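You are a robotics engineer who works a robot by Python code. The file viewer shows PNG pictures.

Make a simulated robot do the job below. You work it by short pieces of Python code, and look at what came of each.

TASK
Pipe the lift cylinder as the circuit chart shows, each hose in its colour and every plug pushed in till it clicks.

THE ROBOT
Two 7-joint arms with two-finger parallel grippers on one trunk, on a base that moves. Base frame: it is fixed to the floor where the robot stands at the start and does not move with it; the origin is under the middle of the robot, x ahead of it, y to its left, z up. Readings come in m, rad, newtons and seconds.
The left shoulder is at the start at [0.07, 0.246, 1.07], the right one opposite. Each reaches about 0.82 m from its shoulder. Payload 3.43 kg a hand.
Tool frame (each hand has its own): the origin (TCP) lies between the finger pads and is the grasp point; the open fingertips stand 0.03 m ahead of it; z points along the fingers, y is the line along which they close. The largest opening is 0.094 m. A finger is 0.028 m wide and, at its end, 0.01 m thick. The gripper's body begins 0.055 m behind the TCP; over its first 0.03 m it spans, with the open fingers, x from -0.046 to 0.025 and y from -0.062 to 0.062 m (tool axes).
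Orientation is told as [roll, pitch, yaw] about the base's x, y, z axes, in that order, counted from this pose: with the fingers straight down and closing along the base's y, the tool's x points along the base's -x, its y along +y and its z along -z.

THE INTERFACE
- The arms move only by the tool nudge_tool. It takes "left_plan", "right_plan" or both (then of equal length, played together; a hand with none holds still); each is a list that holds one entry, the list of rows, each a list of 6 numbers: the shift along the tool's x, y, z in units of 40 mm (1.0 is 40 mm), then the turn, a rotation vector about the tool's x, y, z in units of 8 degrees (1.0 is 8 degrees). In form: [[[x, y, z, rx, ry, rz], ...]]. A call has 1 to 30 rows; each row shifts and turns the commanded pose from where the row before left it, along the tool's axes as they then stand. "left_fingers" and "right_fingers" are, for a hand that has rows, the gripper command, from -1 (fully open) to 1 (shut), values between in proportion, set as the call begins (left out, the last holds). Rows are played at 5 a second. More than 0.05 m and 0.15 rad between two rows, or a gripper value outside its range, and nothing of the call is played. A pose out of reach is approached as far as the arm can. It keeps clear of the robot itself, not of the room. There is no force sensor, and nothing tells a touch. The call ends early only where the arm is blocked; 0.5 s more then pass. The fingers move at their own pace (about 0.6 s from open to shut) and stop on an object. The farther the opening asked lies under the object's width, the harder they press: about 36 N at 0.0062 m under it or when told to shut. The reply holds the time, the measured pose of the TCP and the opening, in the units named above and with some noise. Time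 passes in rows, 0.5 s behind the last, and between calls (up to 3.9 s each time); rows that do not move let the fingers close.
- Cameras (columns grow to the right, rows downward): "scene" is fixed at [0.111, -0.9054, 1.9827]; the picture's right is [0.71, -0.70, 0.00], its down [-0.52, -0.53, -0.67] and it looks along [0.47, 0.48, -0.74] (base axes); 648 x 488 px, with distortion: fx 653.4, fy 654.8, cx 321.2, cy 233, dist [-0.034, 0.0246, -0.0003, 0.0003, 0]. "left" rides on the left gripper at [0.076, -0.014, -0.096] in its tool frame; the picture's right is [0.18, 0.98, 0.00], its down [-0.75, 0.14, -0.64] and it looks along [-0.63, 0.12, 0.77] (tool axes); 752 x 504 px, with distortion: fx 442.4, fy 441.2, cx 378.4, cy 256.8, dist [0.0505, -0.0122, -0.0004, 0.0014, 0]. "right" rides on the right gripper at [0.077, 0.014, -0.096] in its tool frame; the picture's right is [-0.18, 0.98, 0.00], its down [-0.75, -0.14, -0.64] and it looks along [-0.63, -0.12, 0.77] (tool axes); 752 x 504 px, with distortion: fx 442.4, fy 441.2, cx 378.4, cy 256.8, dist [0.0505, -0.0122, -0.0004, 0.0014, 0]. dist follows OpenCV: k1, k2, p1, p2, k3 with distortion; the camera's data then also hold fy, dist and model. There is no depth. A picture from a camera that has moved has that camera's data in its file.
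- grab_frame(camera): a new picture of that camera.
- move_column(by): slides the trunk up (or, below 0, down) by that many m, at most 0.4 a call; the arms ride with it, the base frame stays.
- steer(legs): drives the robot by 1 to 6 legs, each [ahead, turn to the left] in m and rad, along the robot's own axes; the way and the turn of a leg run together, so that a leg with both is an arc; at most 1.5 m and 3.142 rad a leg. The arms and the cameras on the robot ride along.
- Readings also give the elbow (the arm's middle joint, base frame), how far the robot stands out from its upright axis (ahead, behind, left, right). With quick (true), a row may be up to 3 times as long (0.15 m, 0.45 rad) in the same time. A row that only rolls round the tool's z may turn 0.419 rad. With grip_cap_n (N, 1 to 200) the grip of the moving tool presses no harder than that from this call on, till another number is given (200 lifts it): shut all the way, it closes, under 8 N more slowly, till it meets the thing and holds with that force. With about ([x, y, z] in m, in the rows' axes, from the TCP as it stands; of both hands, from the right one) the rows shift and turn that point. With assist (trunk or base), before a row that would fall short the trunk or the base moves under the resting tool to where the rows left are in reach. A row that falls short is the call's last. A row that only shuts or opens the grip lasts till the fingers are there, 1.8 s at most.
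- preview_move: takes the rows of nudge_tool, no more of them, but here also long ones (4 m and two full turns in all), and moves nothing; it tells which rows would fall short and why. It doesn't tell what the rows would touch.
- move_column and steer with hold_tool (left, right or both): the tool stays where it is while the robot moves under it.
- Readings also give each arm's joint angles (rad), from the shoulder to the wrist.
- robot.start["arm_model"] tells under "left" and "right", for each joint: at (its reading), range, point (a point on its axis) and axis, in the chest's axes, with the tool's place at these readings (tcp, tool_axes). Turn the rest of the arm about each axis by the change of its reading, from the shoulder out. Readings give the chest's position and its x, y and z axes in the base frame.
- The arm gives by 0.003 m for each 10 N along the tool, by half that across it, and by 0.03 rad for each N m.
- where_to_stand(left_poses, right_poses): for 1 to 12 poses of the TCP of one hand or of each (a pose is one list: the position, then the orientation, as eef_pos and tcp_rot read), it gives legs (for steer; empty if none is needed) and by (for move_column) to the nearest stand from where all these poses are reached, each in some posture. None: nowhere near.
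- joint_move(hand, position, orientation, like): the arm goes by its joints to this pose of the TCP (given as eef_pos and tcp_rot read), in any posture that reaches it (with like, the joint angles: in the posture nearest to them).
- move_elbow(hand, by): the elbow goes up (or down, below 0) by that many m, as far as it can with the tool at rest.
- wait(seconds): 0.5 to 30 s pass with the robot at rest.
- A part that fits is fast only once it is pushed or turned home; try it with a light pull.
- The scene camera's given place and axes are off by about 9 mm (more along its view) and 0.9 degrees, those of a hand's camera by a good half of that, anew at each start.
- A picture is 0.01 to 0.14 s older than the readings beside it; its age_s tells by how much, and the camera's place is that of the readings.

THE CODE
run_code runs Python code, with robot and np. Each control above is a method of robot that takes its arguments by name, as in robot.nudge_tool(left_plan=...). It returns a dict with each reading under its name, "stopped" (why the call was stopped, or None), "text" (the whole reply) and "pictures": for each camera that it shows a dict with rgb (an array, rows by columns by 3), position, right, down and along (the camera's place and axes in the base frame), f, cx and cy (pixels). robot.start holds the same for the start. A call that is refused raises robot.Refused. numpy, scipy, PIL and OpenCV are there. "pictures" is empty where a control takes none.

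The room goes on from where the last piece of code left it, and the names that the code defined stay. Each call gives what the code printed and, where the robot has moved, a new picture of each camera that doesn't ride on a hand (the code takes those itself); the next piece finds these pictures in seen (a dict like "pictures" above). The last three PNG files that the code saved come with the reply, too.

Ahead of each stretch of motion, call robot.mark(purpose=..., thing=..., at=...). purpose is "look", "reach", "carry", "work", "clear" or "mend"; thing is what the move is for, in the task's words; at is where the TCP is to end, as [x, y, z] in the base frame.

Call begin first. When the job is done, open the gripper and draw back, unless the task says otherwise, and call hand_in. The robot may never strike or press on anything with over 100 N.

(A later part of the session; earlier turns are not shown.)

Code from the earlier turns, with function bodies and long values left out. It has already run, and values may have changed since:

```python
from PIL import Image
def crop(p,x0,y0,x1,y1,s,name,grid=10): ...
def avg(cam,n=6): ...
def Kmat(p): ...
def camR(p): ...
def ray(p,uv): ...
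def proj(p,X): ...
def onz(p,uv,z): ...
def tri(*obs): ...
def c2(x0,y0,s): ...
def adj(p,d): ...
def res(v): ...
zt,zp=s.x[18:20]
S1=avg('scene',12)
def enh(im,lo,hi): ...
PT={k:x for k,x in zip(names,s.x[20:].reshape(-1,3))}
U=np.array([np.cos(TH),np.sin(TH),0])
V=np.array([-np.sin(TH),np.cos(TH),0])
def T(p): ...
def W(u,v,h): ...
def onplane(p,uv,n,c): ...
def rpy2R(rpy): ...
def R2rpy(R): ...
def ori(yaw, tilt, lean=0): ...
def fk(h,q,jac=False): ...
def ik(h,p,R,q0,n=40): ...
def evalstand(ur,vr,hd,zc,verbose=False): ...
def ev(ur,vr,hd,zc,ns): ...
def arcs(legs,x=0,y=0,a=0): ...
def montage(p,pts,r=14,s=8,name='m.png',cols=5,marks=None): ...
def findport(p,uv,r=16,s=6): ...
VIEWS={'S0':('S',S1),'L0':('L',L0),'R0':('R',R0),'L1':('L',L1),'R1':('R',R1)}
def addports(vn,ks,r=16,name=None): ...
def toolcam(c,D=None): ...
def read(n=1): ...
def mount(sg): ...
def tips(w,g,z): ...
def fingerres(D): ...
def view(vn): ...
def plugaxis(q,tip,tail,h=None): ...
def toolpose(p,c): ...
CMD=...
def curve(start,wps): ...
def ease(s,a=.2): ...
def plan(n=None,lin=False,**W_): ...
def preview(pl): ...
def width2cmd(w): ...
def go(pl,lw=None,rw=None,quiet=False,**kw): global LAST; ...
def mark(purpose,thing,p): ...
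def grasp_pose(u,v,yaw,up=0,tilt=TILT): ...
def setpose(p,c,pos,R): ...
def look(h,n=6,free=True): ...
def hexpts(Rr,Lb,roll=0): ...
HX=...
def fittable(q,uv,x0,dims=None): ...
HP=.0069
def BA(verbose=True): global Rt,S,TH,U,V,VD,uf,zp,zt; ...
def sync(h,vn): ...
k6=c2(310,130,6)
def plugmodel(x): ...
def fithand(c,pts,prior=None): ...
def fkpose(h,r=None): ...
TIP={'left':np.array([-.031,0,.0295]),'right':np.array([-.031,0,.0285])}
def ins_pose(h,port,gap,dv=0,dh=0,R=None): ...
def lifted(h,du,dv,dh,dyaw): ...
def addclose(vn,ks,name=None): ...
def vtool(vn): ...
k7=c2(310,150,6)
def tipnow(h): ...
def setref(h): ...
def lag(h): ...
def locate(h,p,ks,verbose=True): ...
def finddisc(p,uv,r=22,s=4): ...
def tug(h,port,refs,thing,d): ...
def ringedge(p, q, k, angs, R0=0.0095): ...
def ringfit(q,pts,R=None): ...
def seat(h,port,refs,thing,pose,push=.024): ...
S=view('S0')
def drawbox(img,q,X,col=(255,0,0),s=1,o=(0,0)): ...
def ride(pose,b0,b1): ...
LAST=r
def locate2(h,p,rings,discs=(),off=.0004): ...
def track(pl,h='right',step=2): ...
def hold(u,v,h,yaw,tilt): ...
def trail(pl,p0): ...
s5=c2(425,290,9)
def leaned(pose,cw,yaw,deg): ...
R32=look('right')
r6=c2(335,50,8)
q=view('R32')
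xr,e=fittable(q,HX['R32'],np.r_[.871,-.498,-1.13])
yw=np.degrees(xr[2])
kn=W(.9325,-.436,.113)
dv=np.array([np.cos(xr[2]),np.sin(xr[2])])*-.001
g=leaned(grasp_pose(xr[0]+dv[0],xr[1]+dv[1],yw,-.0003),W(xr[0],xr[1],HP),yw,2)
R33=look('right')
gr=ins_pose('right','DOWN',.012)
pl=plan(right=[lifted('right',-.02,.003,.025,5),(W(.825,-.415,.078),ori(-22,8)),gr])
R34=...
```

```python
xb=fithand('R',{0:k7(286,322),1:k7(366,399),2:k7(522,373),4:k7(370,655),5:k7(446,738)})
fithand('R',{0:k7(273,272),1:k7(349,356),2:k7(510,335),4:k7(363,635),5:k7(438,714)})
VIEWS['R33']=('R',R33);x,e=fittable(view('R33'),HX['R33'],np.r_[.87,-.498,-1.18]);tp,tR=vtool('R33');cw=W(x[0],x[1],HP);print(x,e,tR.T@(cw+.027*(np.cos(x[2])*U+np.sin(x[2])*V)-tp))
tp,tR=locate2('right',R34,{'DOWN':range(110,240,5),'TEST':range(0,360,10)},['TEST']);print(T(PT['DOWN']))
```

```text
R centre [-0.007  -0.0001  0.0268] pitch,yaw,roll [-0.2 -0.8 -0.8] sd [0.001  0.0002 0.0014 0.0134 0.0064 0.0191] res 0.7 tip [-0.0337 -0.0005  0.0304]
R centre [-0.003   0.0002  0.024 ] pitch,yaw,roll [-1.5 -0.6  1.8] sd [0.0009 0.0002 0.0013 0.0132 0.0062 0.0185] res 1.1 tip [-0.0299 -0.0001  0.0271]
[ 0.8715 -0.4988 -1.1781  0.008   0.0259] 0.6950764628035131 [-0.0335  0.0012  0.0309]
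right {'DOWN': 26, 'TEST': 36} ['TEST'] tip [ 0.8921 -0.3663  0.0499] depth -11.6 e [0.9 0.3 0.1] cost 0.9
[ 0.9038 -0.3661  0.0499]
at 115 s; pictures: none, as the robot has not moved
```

```python
TIP['right']=np.array([-.0334,0,.030])
d=seat('right','DOWN',['TEST'],'blue plug into CYLINDER DOWN',(tp,tR),push=.0245)
if d>.013:d2=tug('right','DOWN',['TEST'],'plug in CYLINDER DOWN',d)
```

```text
right t 115.8 at [ 0.8718 -0.3654  0.0773] err mm [-2.2  0.7  2.3] rot err deg [ 0.11 -0.25  0.22] w 0.0146 q [2.157, 1.679, 1.054, 1.984, -1.082, -1.862, 1.168]
right tip cmd [ 0.9113 -0.3661  0.0499] depth mm 7.5 fk lag mm [-1.7 -0.4 -0.6]
right meas-cmd mm [-2.4 -0.2  1.5] deg [ 0.14 -0.19  0.15]
right seen ['TEST'] tip [ 0.9085 -0.3662  0.0509] depth mm 4.7 e mm [-0.2 -0.7  0.1]
right t 117.1 at [ 0.881  -0.3664  0.0747] err mm [-10.   -0.3  -0.3] rot err deg [-0.    0.67  0.09] w 0.0146 q [2.152, 1.62, 1.038, 1.923, -1.065, -1.841, 1.152]
right tip cmd [ 0.9283 -0.3661  0.0499] depth mm 24.5 fk lag mm [-6.2  0.4 -1.8]
right meas-cmd mm [-10.2  -0.7   0.1] deg [ 0.02  0.69 -0.03]
right seen ['TEST'] tip [ 0.9179 -0.3661  0.0501] depth mm 14.1 e mm [ 0.7  0.4 -0.3]
right t 118.1 at [ 0.8811 -0.3662  0.0745] err mm [ 4.2 -0.1 -0.5] rot err deg [-0.06 -0.65 -0.27] w 0.0146 q [2.159, 1.66, 1.049, 1.969, -1.093, -1.847, 1.168]
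right tip cmd [ 0.9141 -0.3661  0.0499] depth mm 10.3 fk lag mm [1.6 0.1 0.7]
right meas-cmd mm [ 3.7 -0.1 -0.2] deg [-0.05 -0.59 -0.24]
right seen ['TEST'] tip [ 0.9179 -0.3661  0.0501] depth mm 14.1 e mm [ 0.3 -0.2 -0.2]
at 118 s; pictures: scene, a.png, b.png
```

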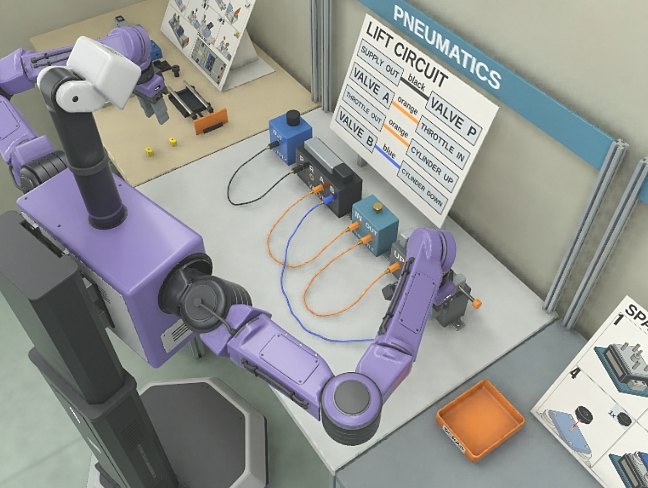

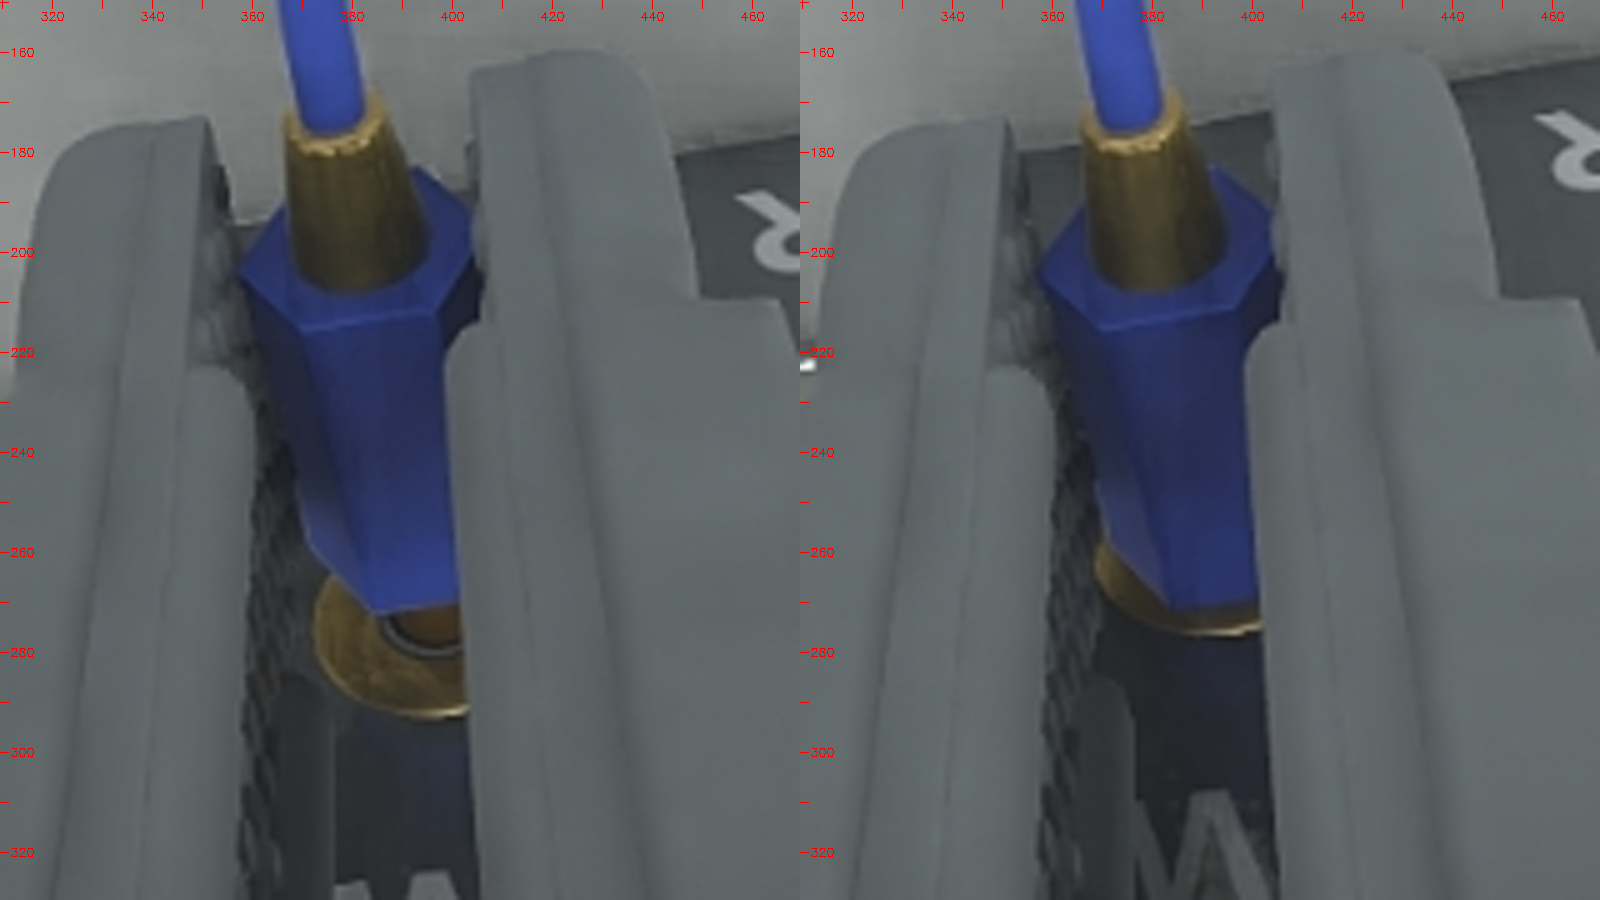

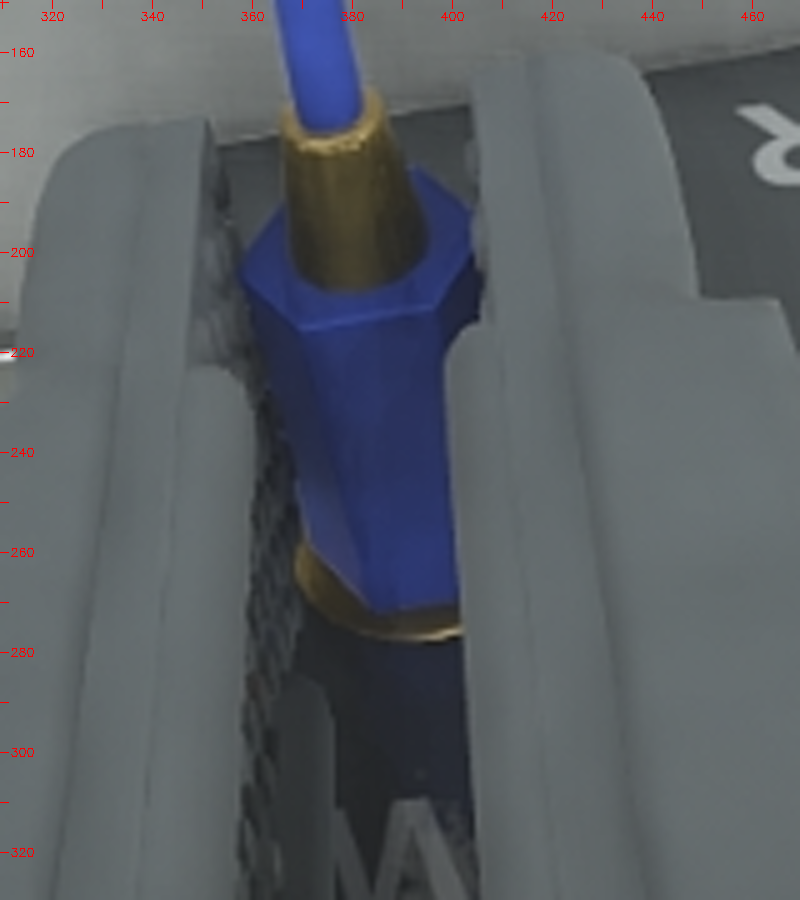

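```python
g0=ins_pose('right','DOWN',-.0141);gend=(W(.77,-.38,.24),ori(10,8))
mark('clear','plug in CYLINDER DOWN',gend[0])
go(plan(n=2,right=[g0]),rw=.04)
pl=plan(right=[lifted('right',-.01,0,.045,0),gend]);preview(pl)
go(pl,rw=.094)
S6=avg('scene',10);crop(S6,210,100,500,370,5,'a.png',0)
R35=look('right');Image.fromarray(R35['rgb'][::-1,::-1]).resize((1504,1008),Image.LANCZOS).save('b.png')
L35=avg('left');Image.fromarray(L35['rgb'][::-1,::-1]).resize((1504,1008),Image.LANCZOS).save('c.png')
print(LAST['text'])
```

```text
right t 118.9 at [ 0.8811 -0.3665  0.0732] err mm [ 0.4 -0.4 -1.8] rot err deg [-0.17  0.04 -0.28] w 0.0405 q [2.155, 1.646, 1.044, 1.953, -1.084, -1.847, 1.166]
6 rows: every row is in reach
right t 120.7 at [ 0.7715 -0.3785  0.2388] err mm [ 1.5  1.5 -1.2] rot err deg [-0.11 -0.04 -0.02] w 0.0937 q [2.176, 1.799, 1.62, 2.147, -0.119, -2.831, 1.74]
right meas-cmd mm [ 1.   1.1 -1.1] deg [-0.07  0.02 -0.11]
time: 120.7
left_eef_pos: [0.699, 0.2766, 1.0185]
left_tcp_rot: [0.003, -0.14, 0.147]
left_width: 0.0344
left_joint angles: [2.972, 1.349, 0.541, 2.201, -0.618, -1.995, 1.447]
left_elbow: [0.3907, 0.4508, 1.1436]
right_eef_pos: [0.6961, -0.5039, 1.0588]
right_tcp_rot: [-0.002, -0.14, 0.004]
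right_width: 0.0937
right_joint angles: [2.176, 1.799, 1.62, 2.147, -0.119, -2.831, 1.74]
right_elbow: [0.4195, -0.6118, 1.0511]
right joints allow a turn about the tool's z of: [1.92, -4.712]
trunk travel left (down, up): [-0.649, 0.191]
robot x, y, heading: [0.3336, -0.0812, 0.091]
stands out: [0.434, 0.272, 0.6, 0.596]
chest position: [0.3325, -0.0819, 1.0717]
chest axes: [[0.996, 0.0891, -0.0004], [-0.0891, 0.996, 0.0], [0.0004, 0.0, 1.0]]
at 121 s; pictures: scene, a.png, b.png, c.png
```

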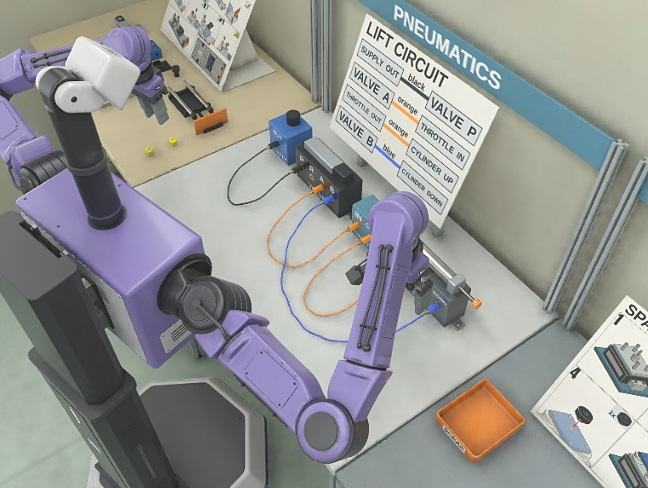

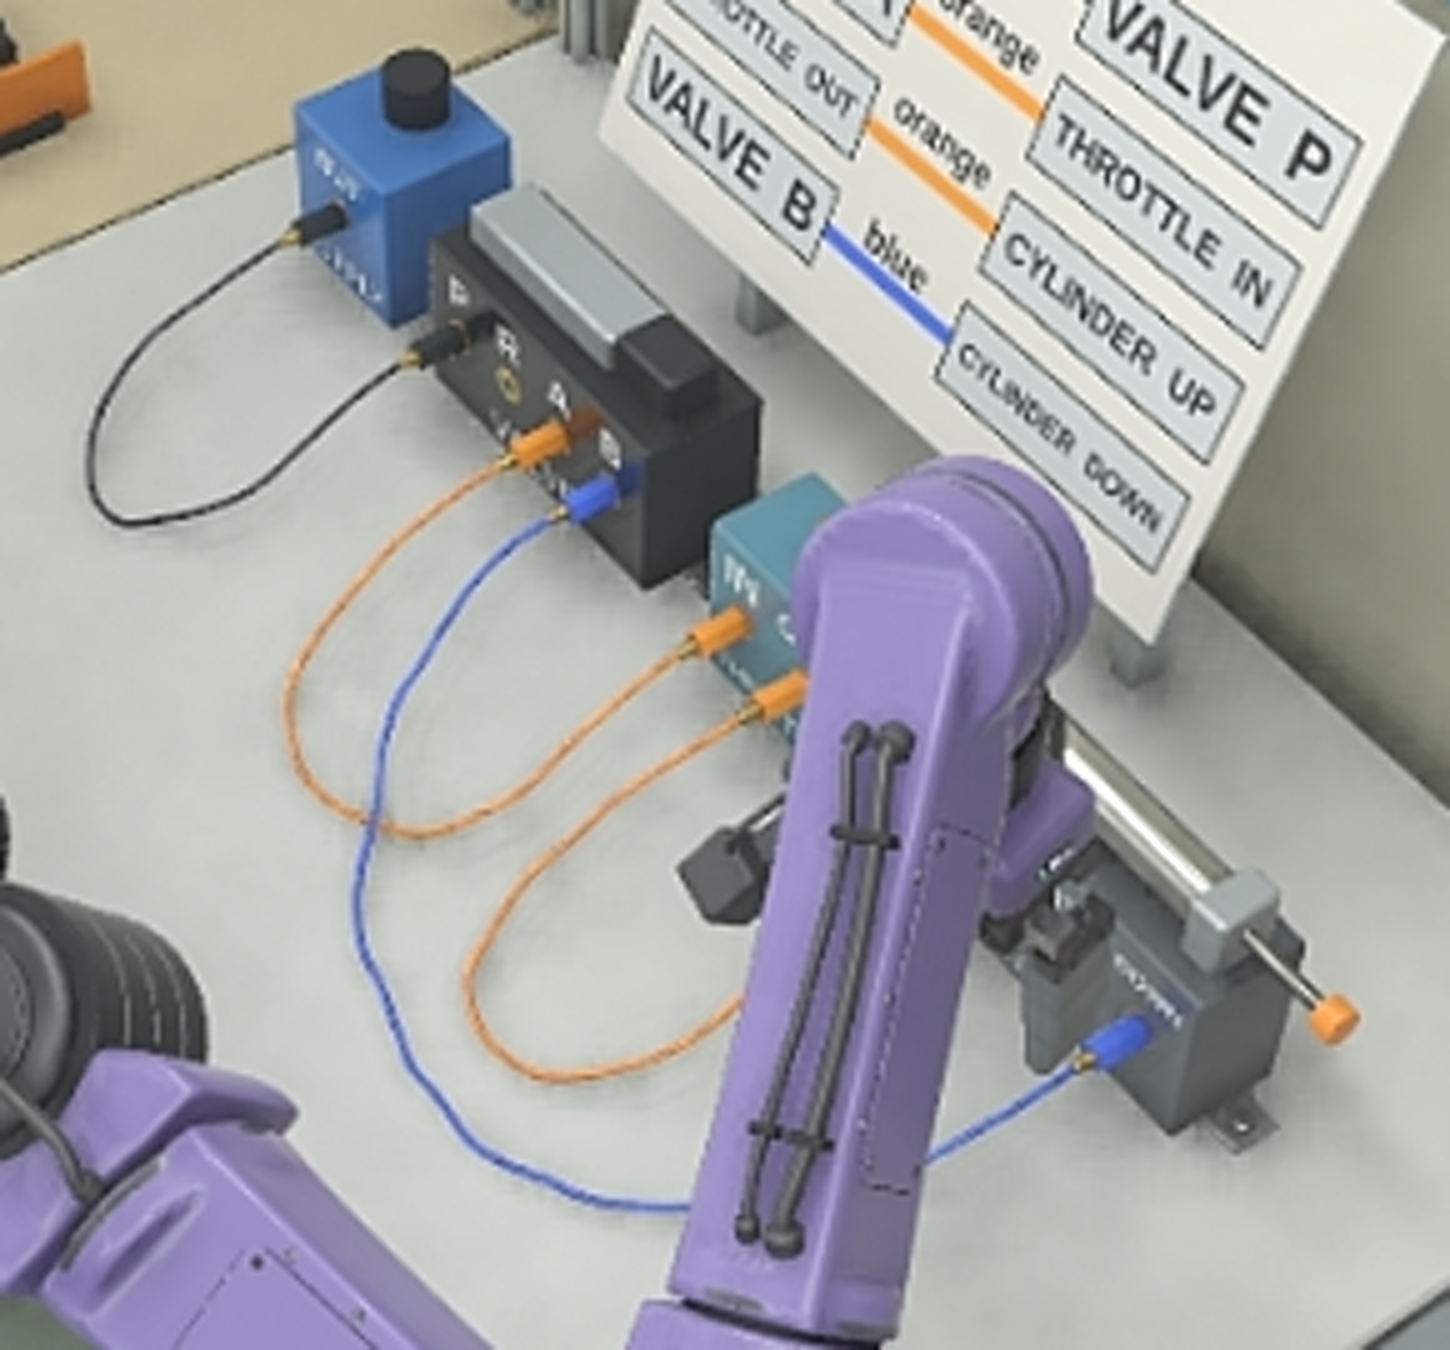

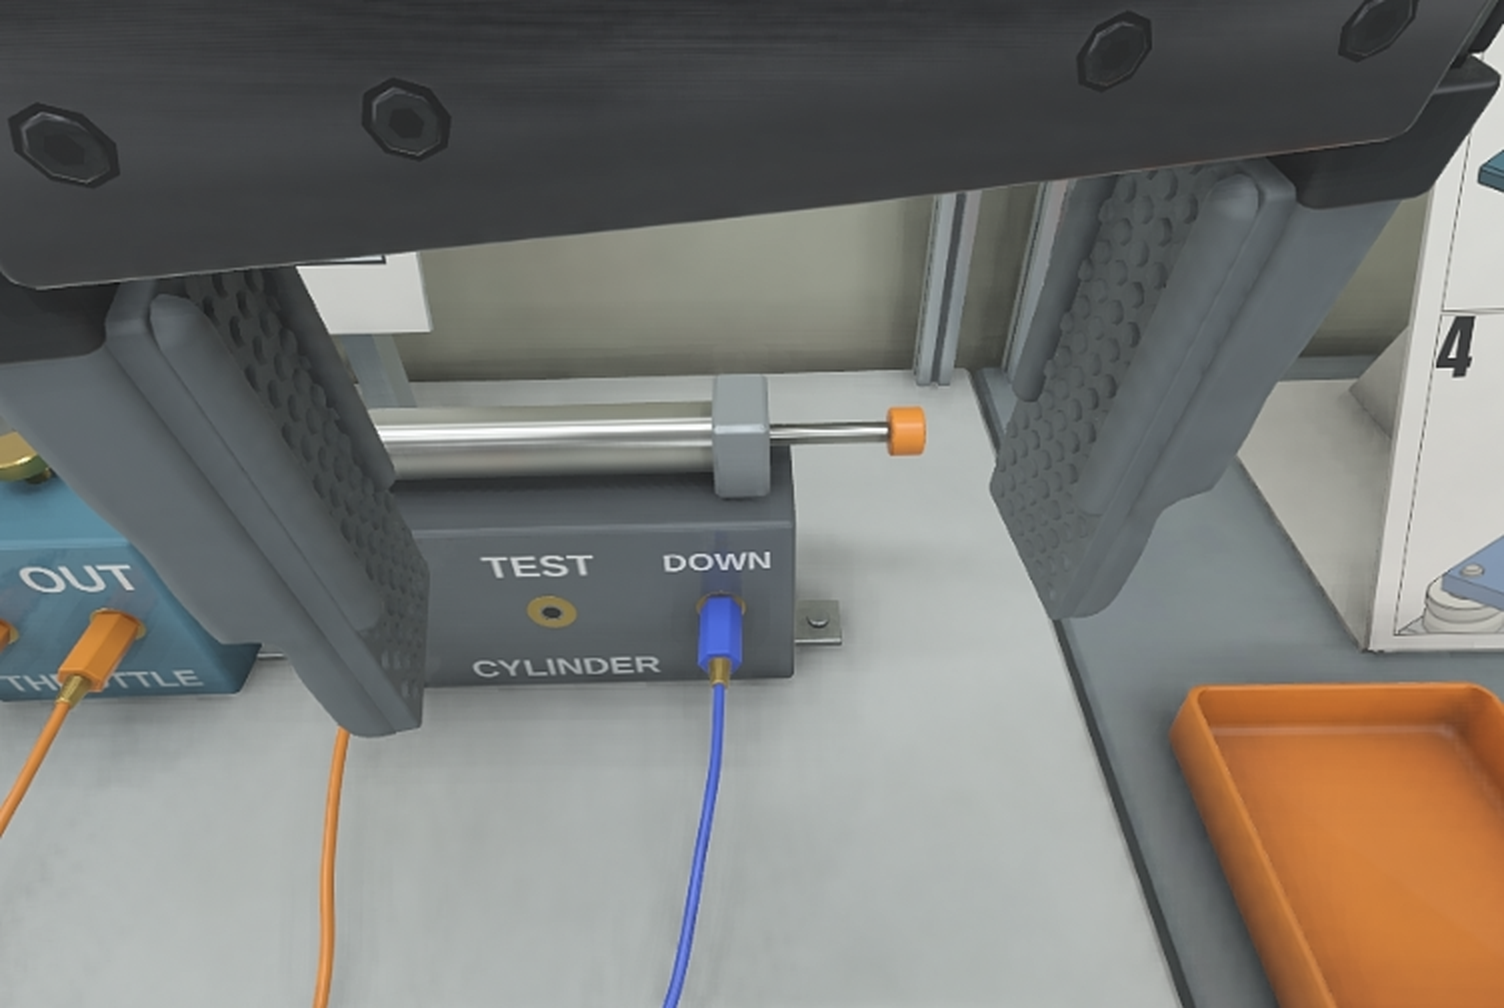

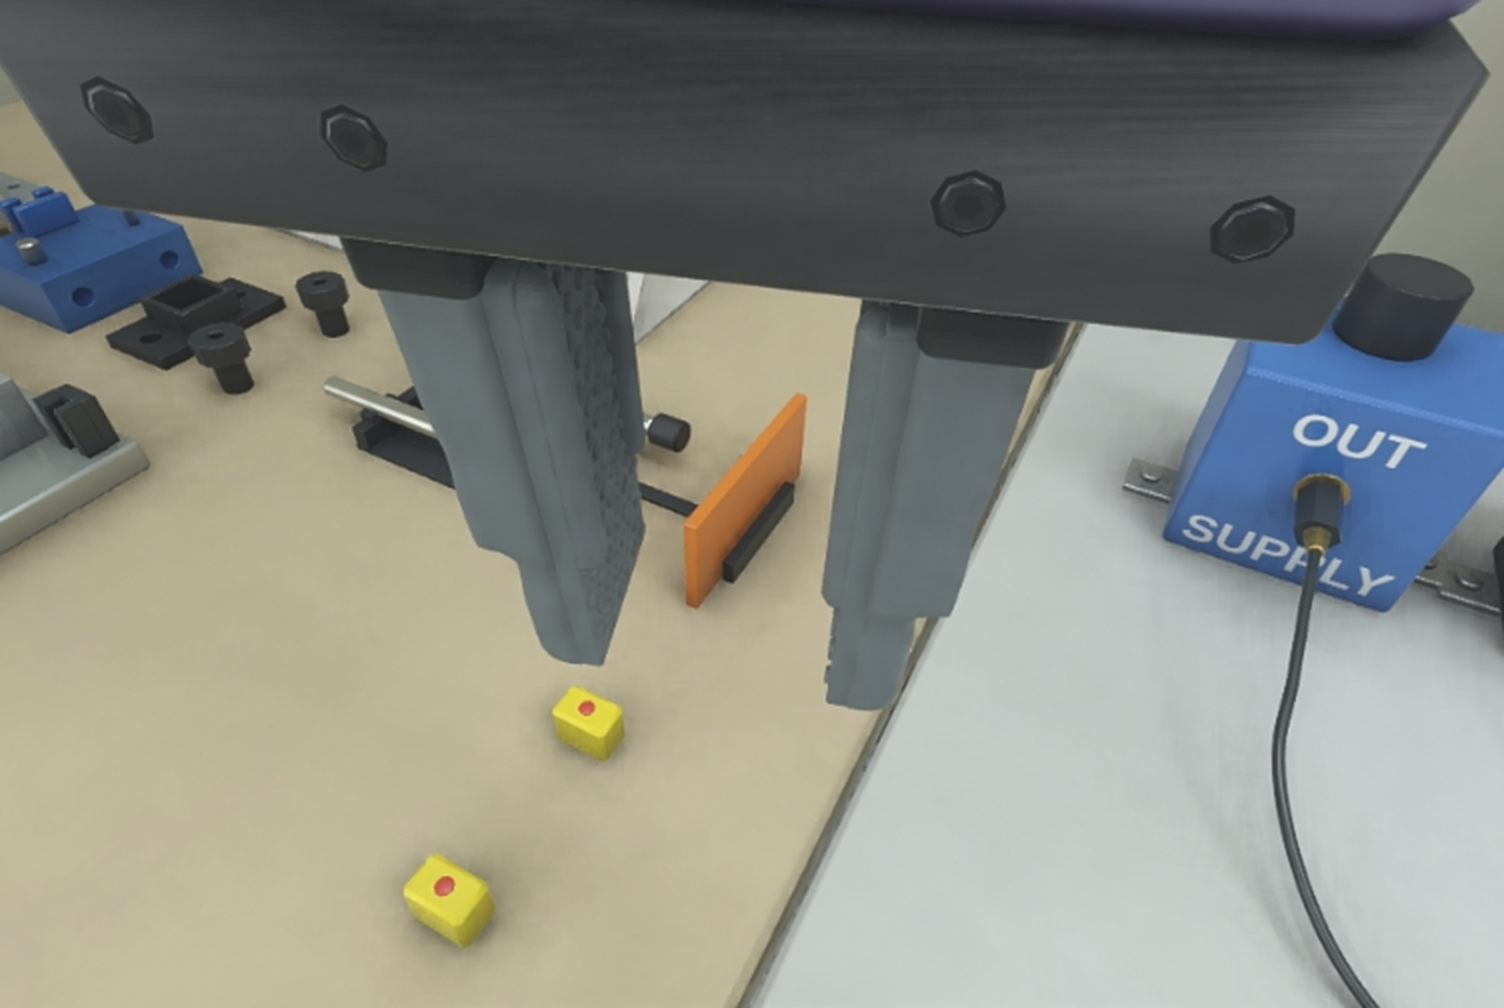

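```python
mark('clear','left hand',np.array(LAST['left_eef_pos']))
r=robot.nudge_tool(left_plan=[[[0,0,0,0,0,0]]],left_fingers=-1);print(r['left_width'],r['right_width'],r['stopped'])
S7=avg('scene',10);a=S1['rgb'].astype(float);b=S7['rgb'].astype(float)
g=np.median(a.reshape(-1,3)/np.maximum(b.reshape(-1,3),1),0);dd=np.clip(np.abs(a-b*g)*3,0,255).astype(np.uint8)
Image.fromarray(dd).resize((1296,976)).save('a.png')
```

```text
0.0938 0.0937 None
at 121 s; pictures: scene, a.png
```

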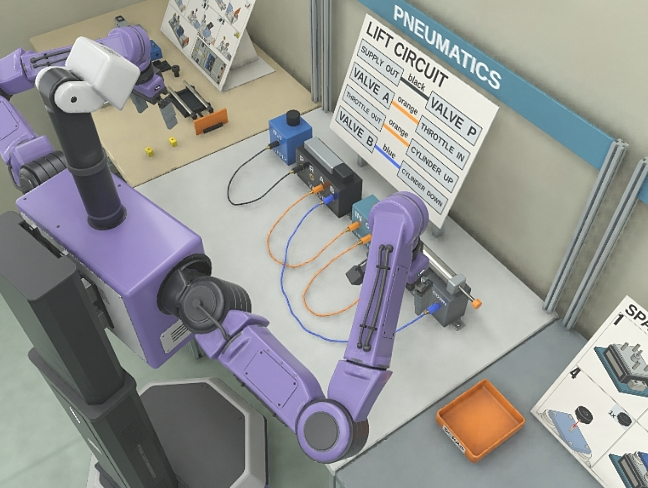

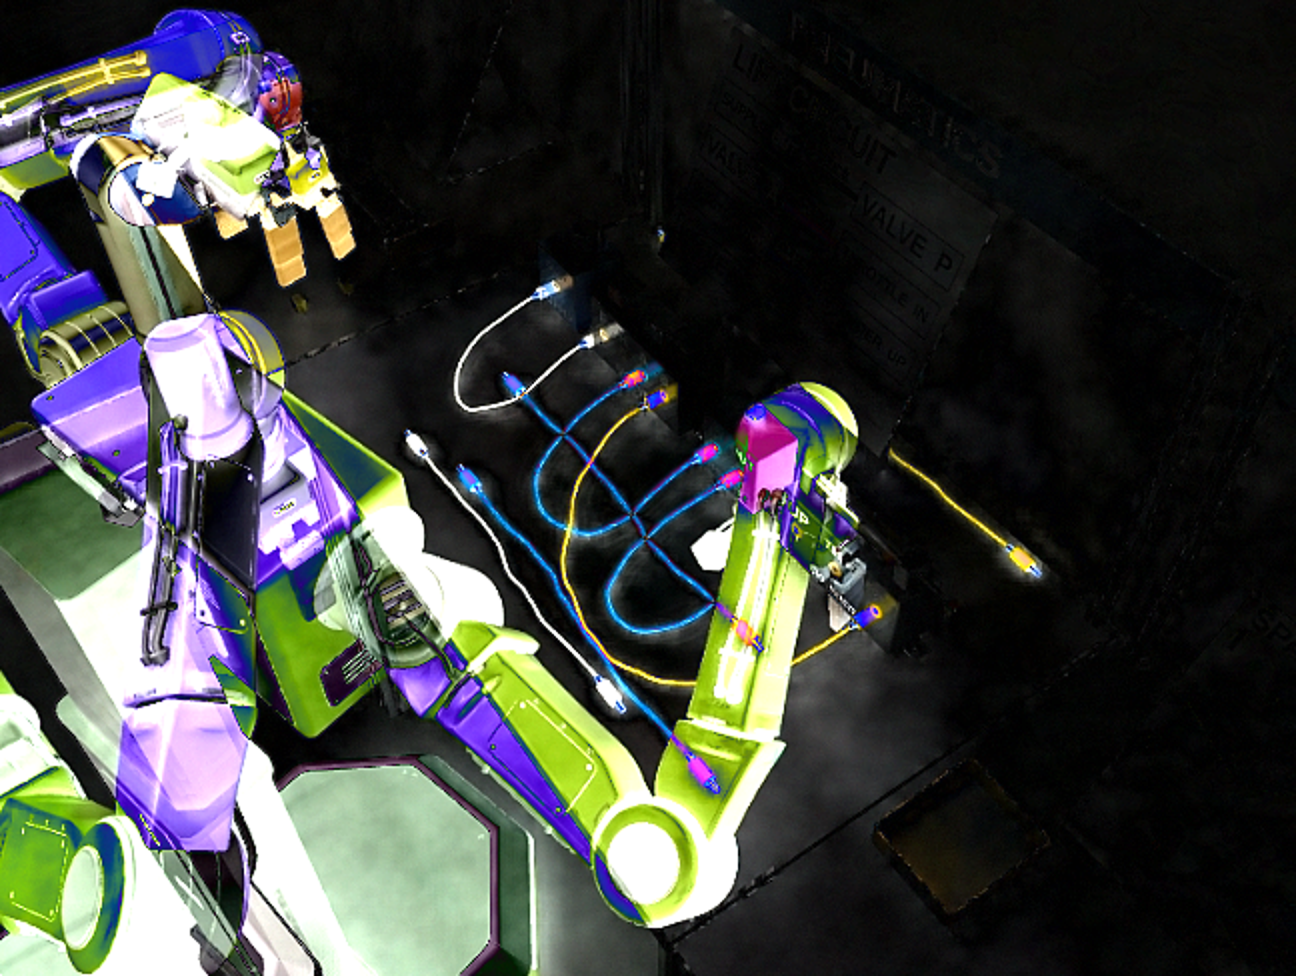

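Request:
hand_in()

```text
Handed in.
```

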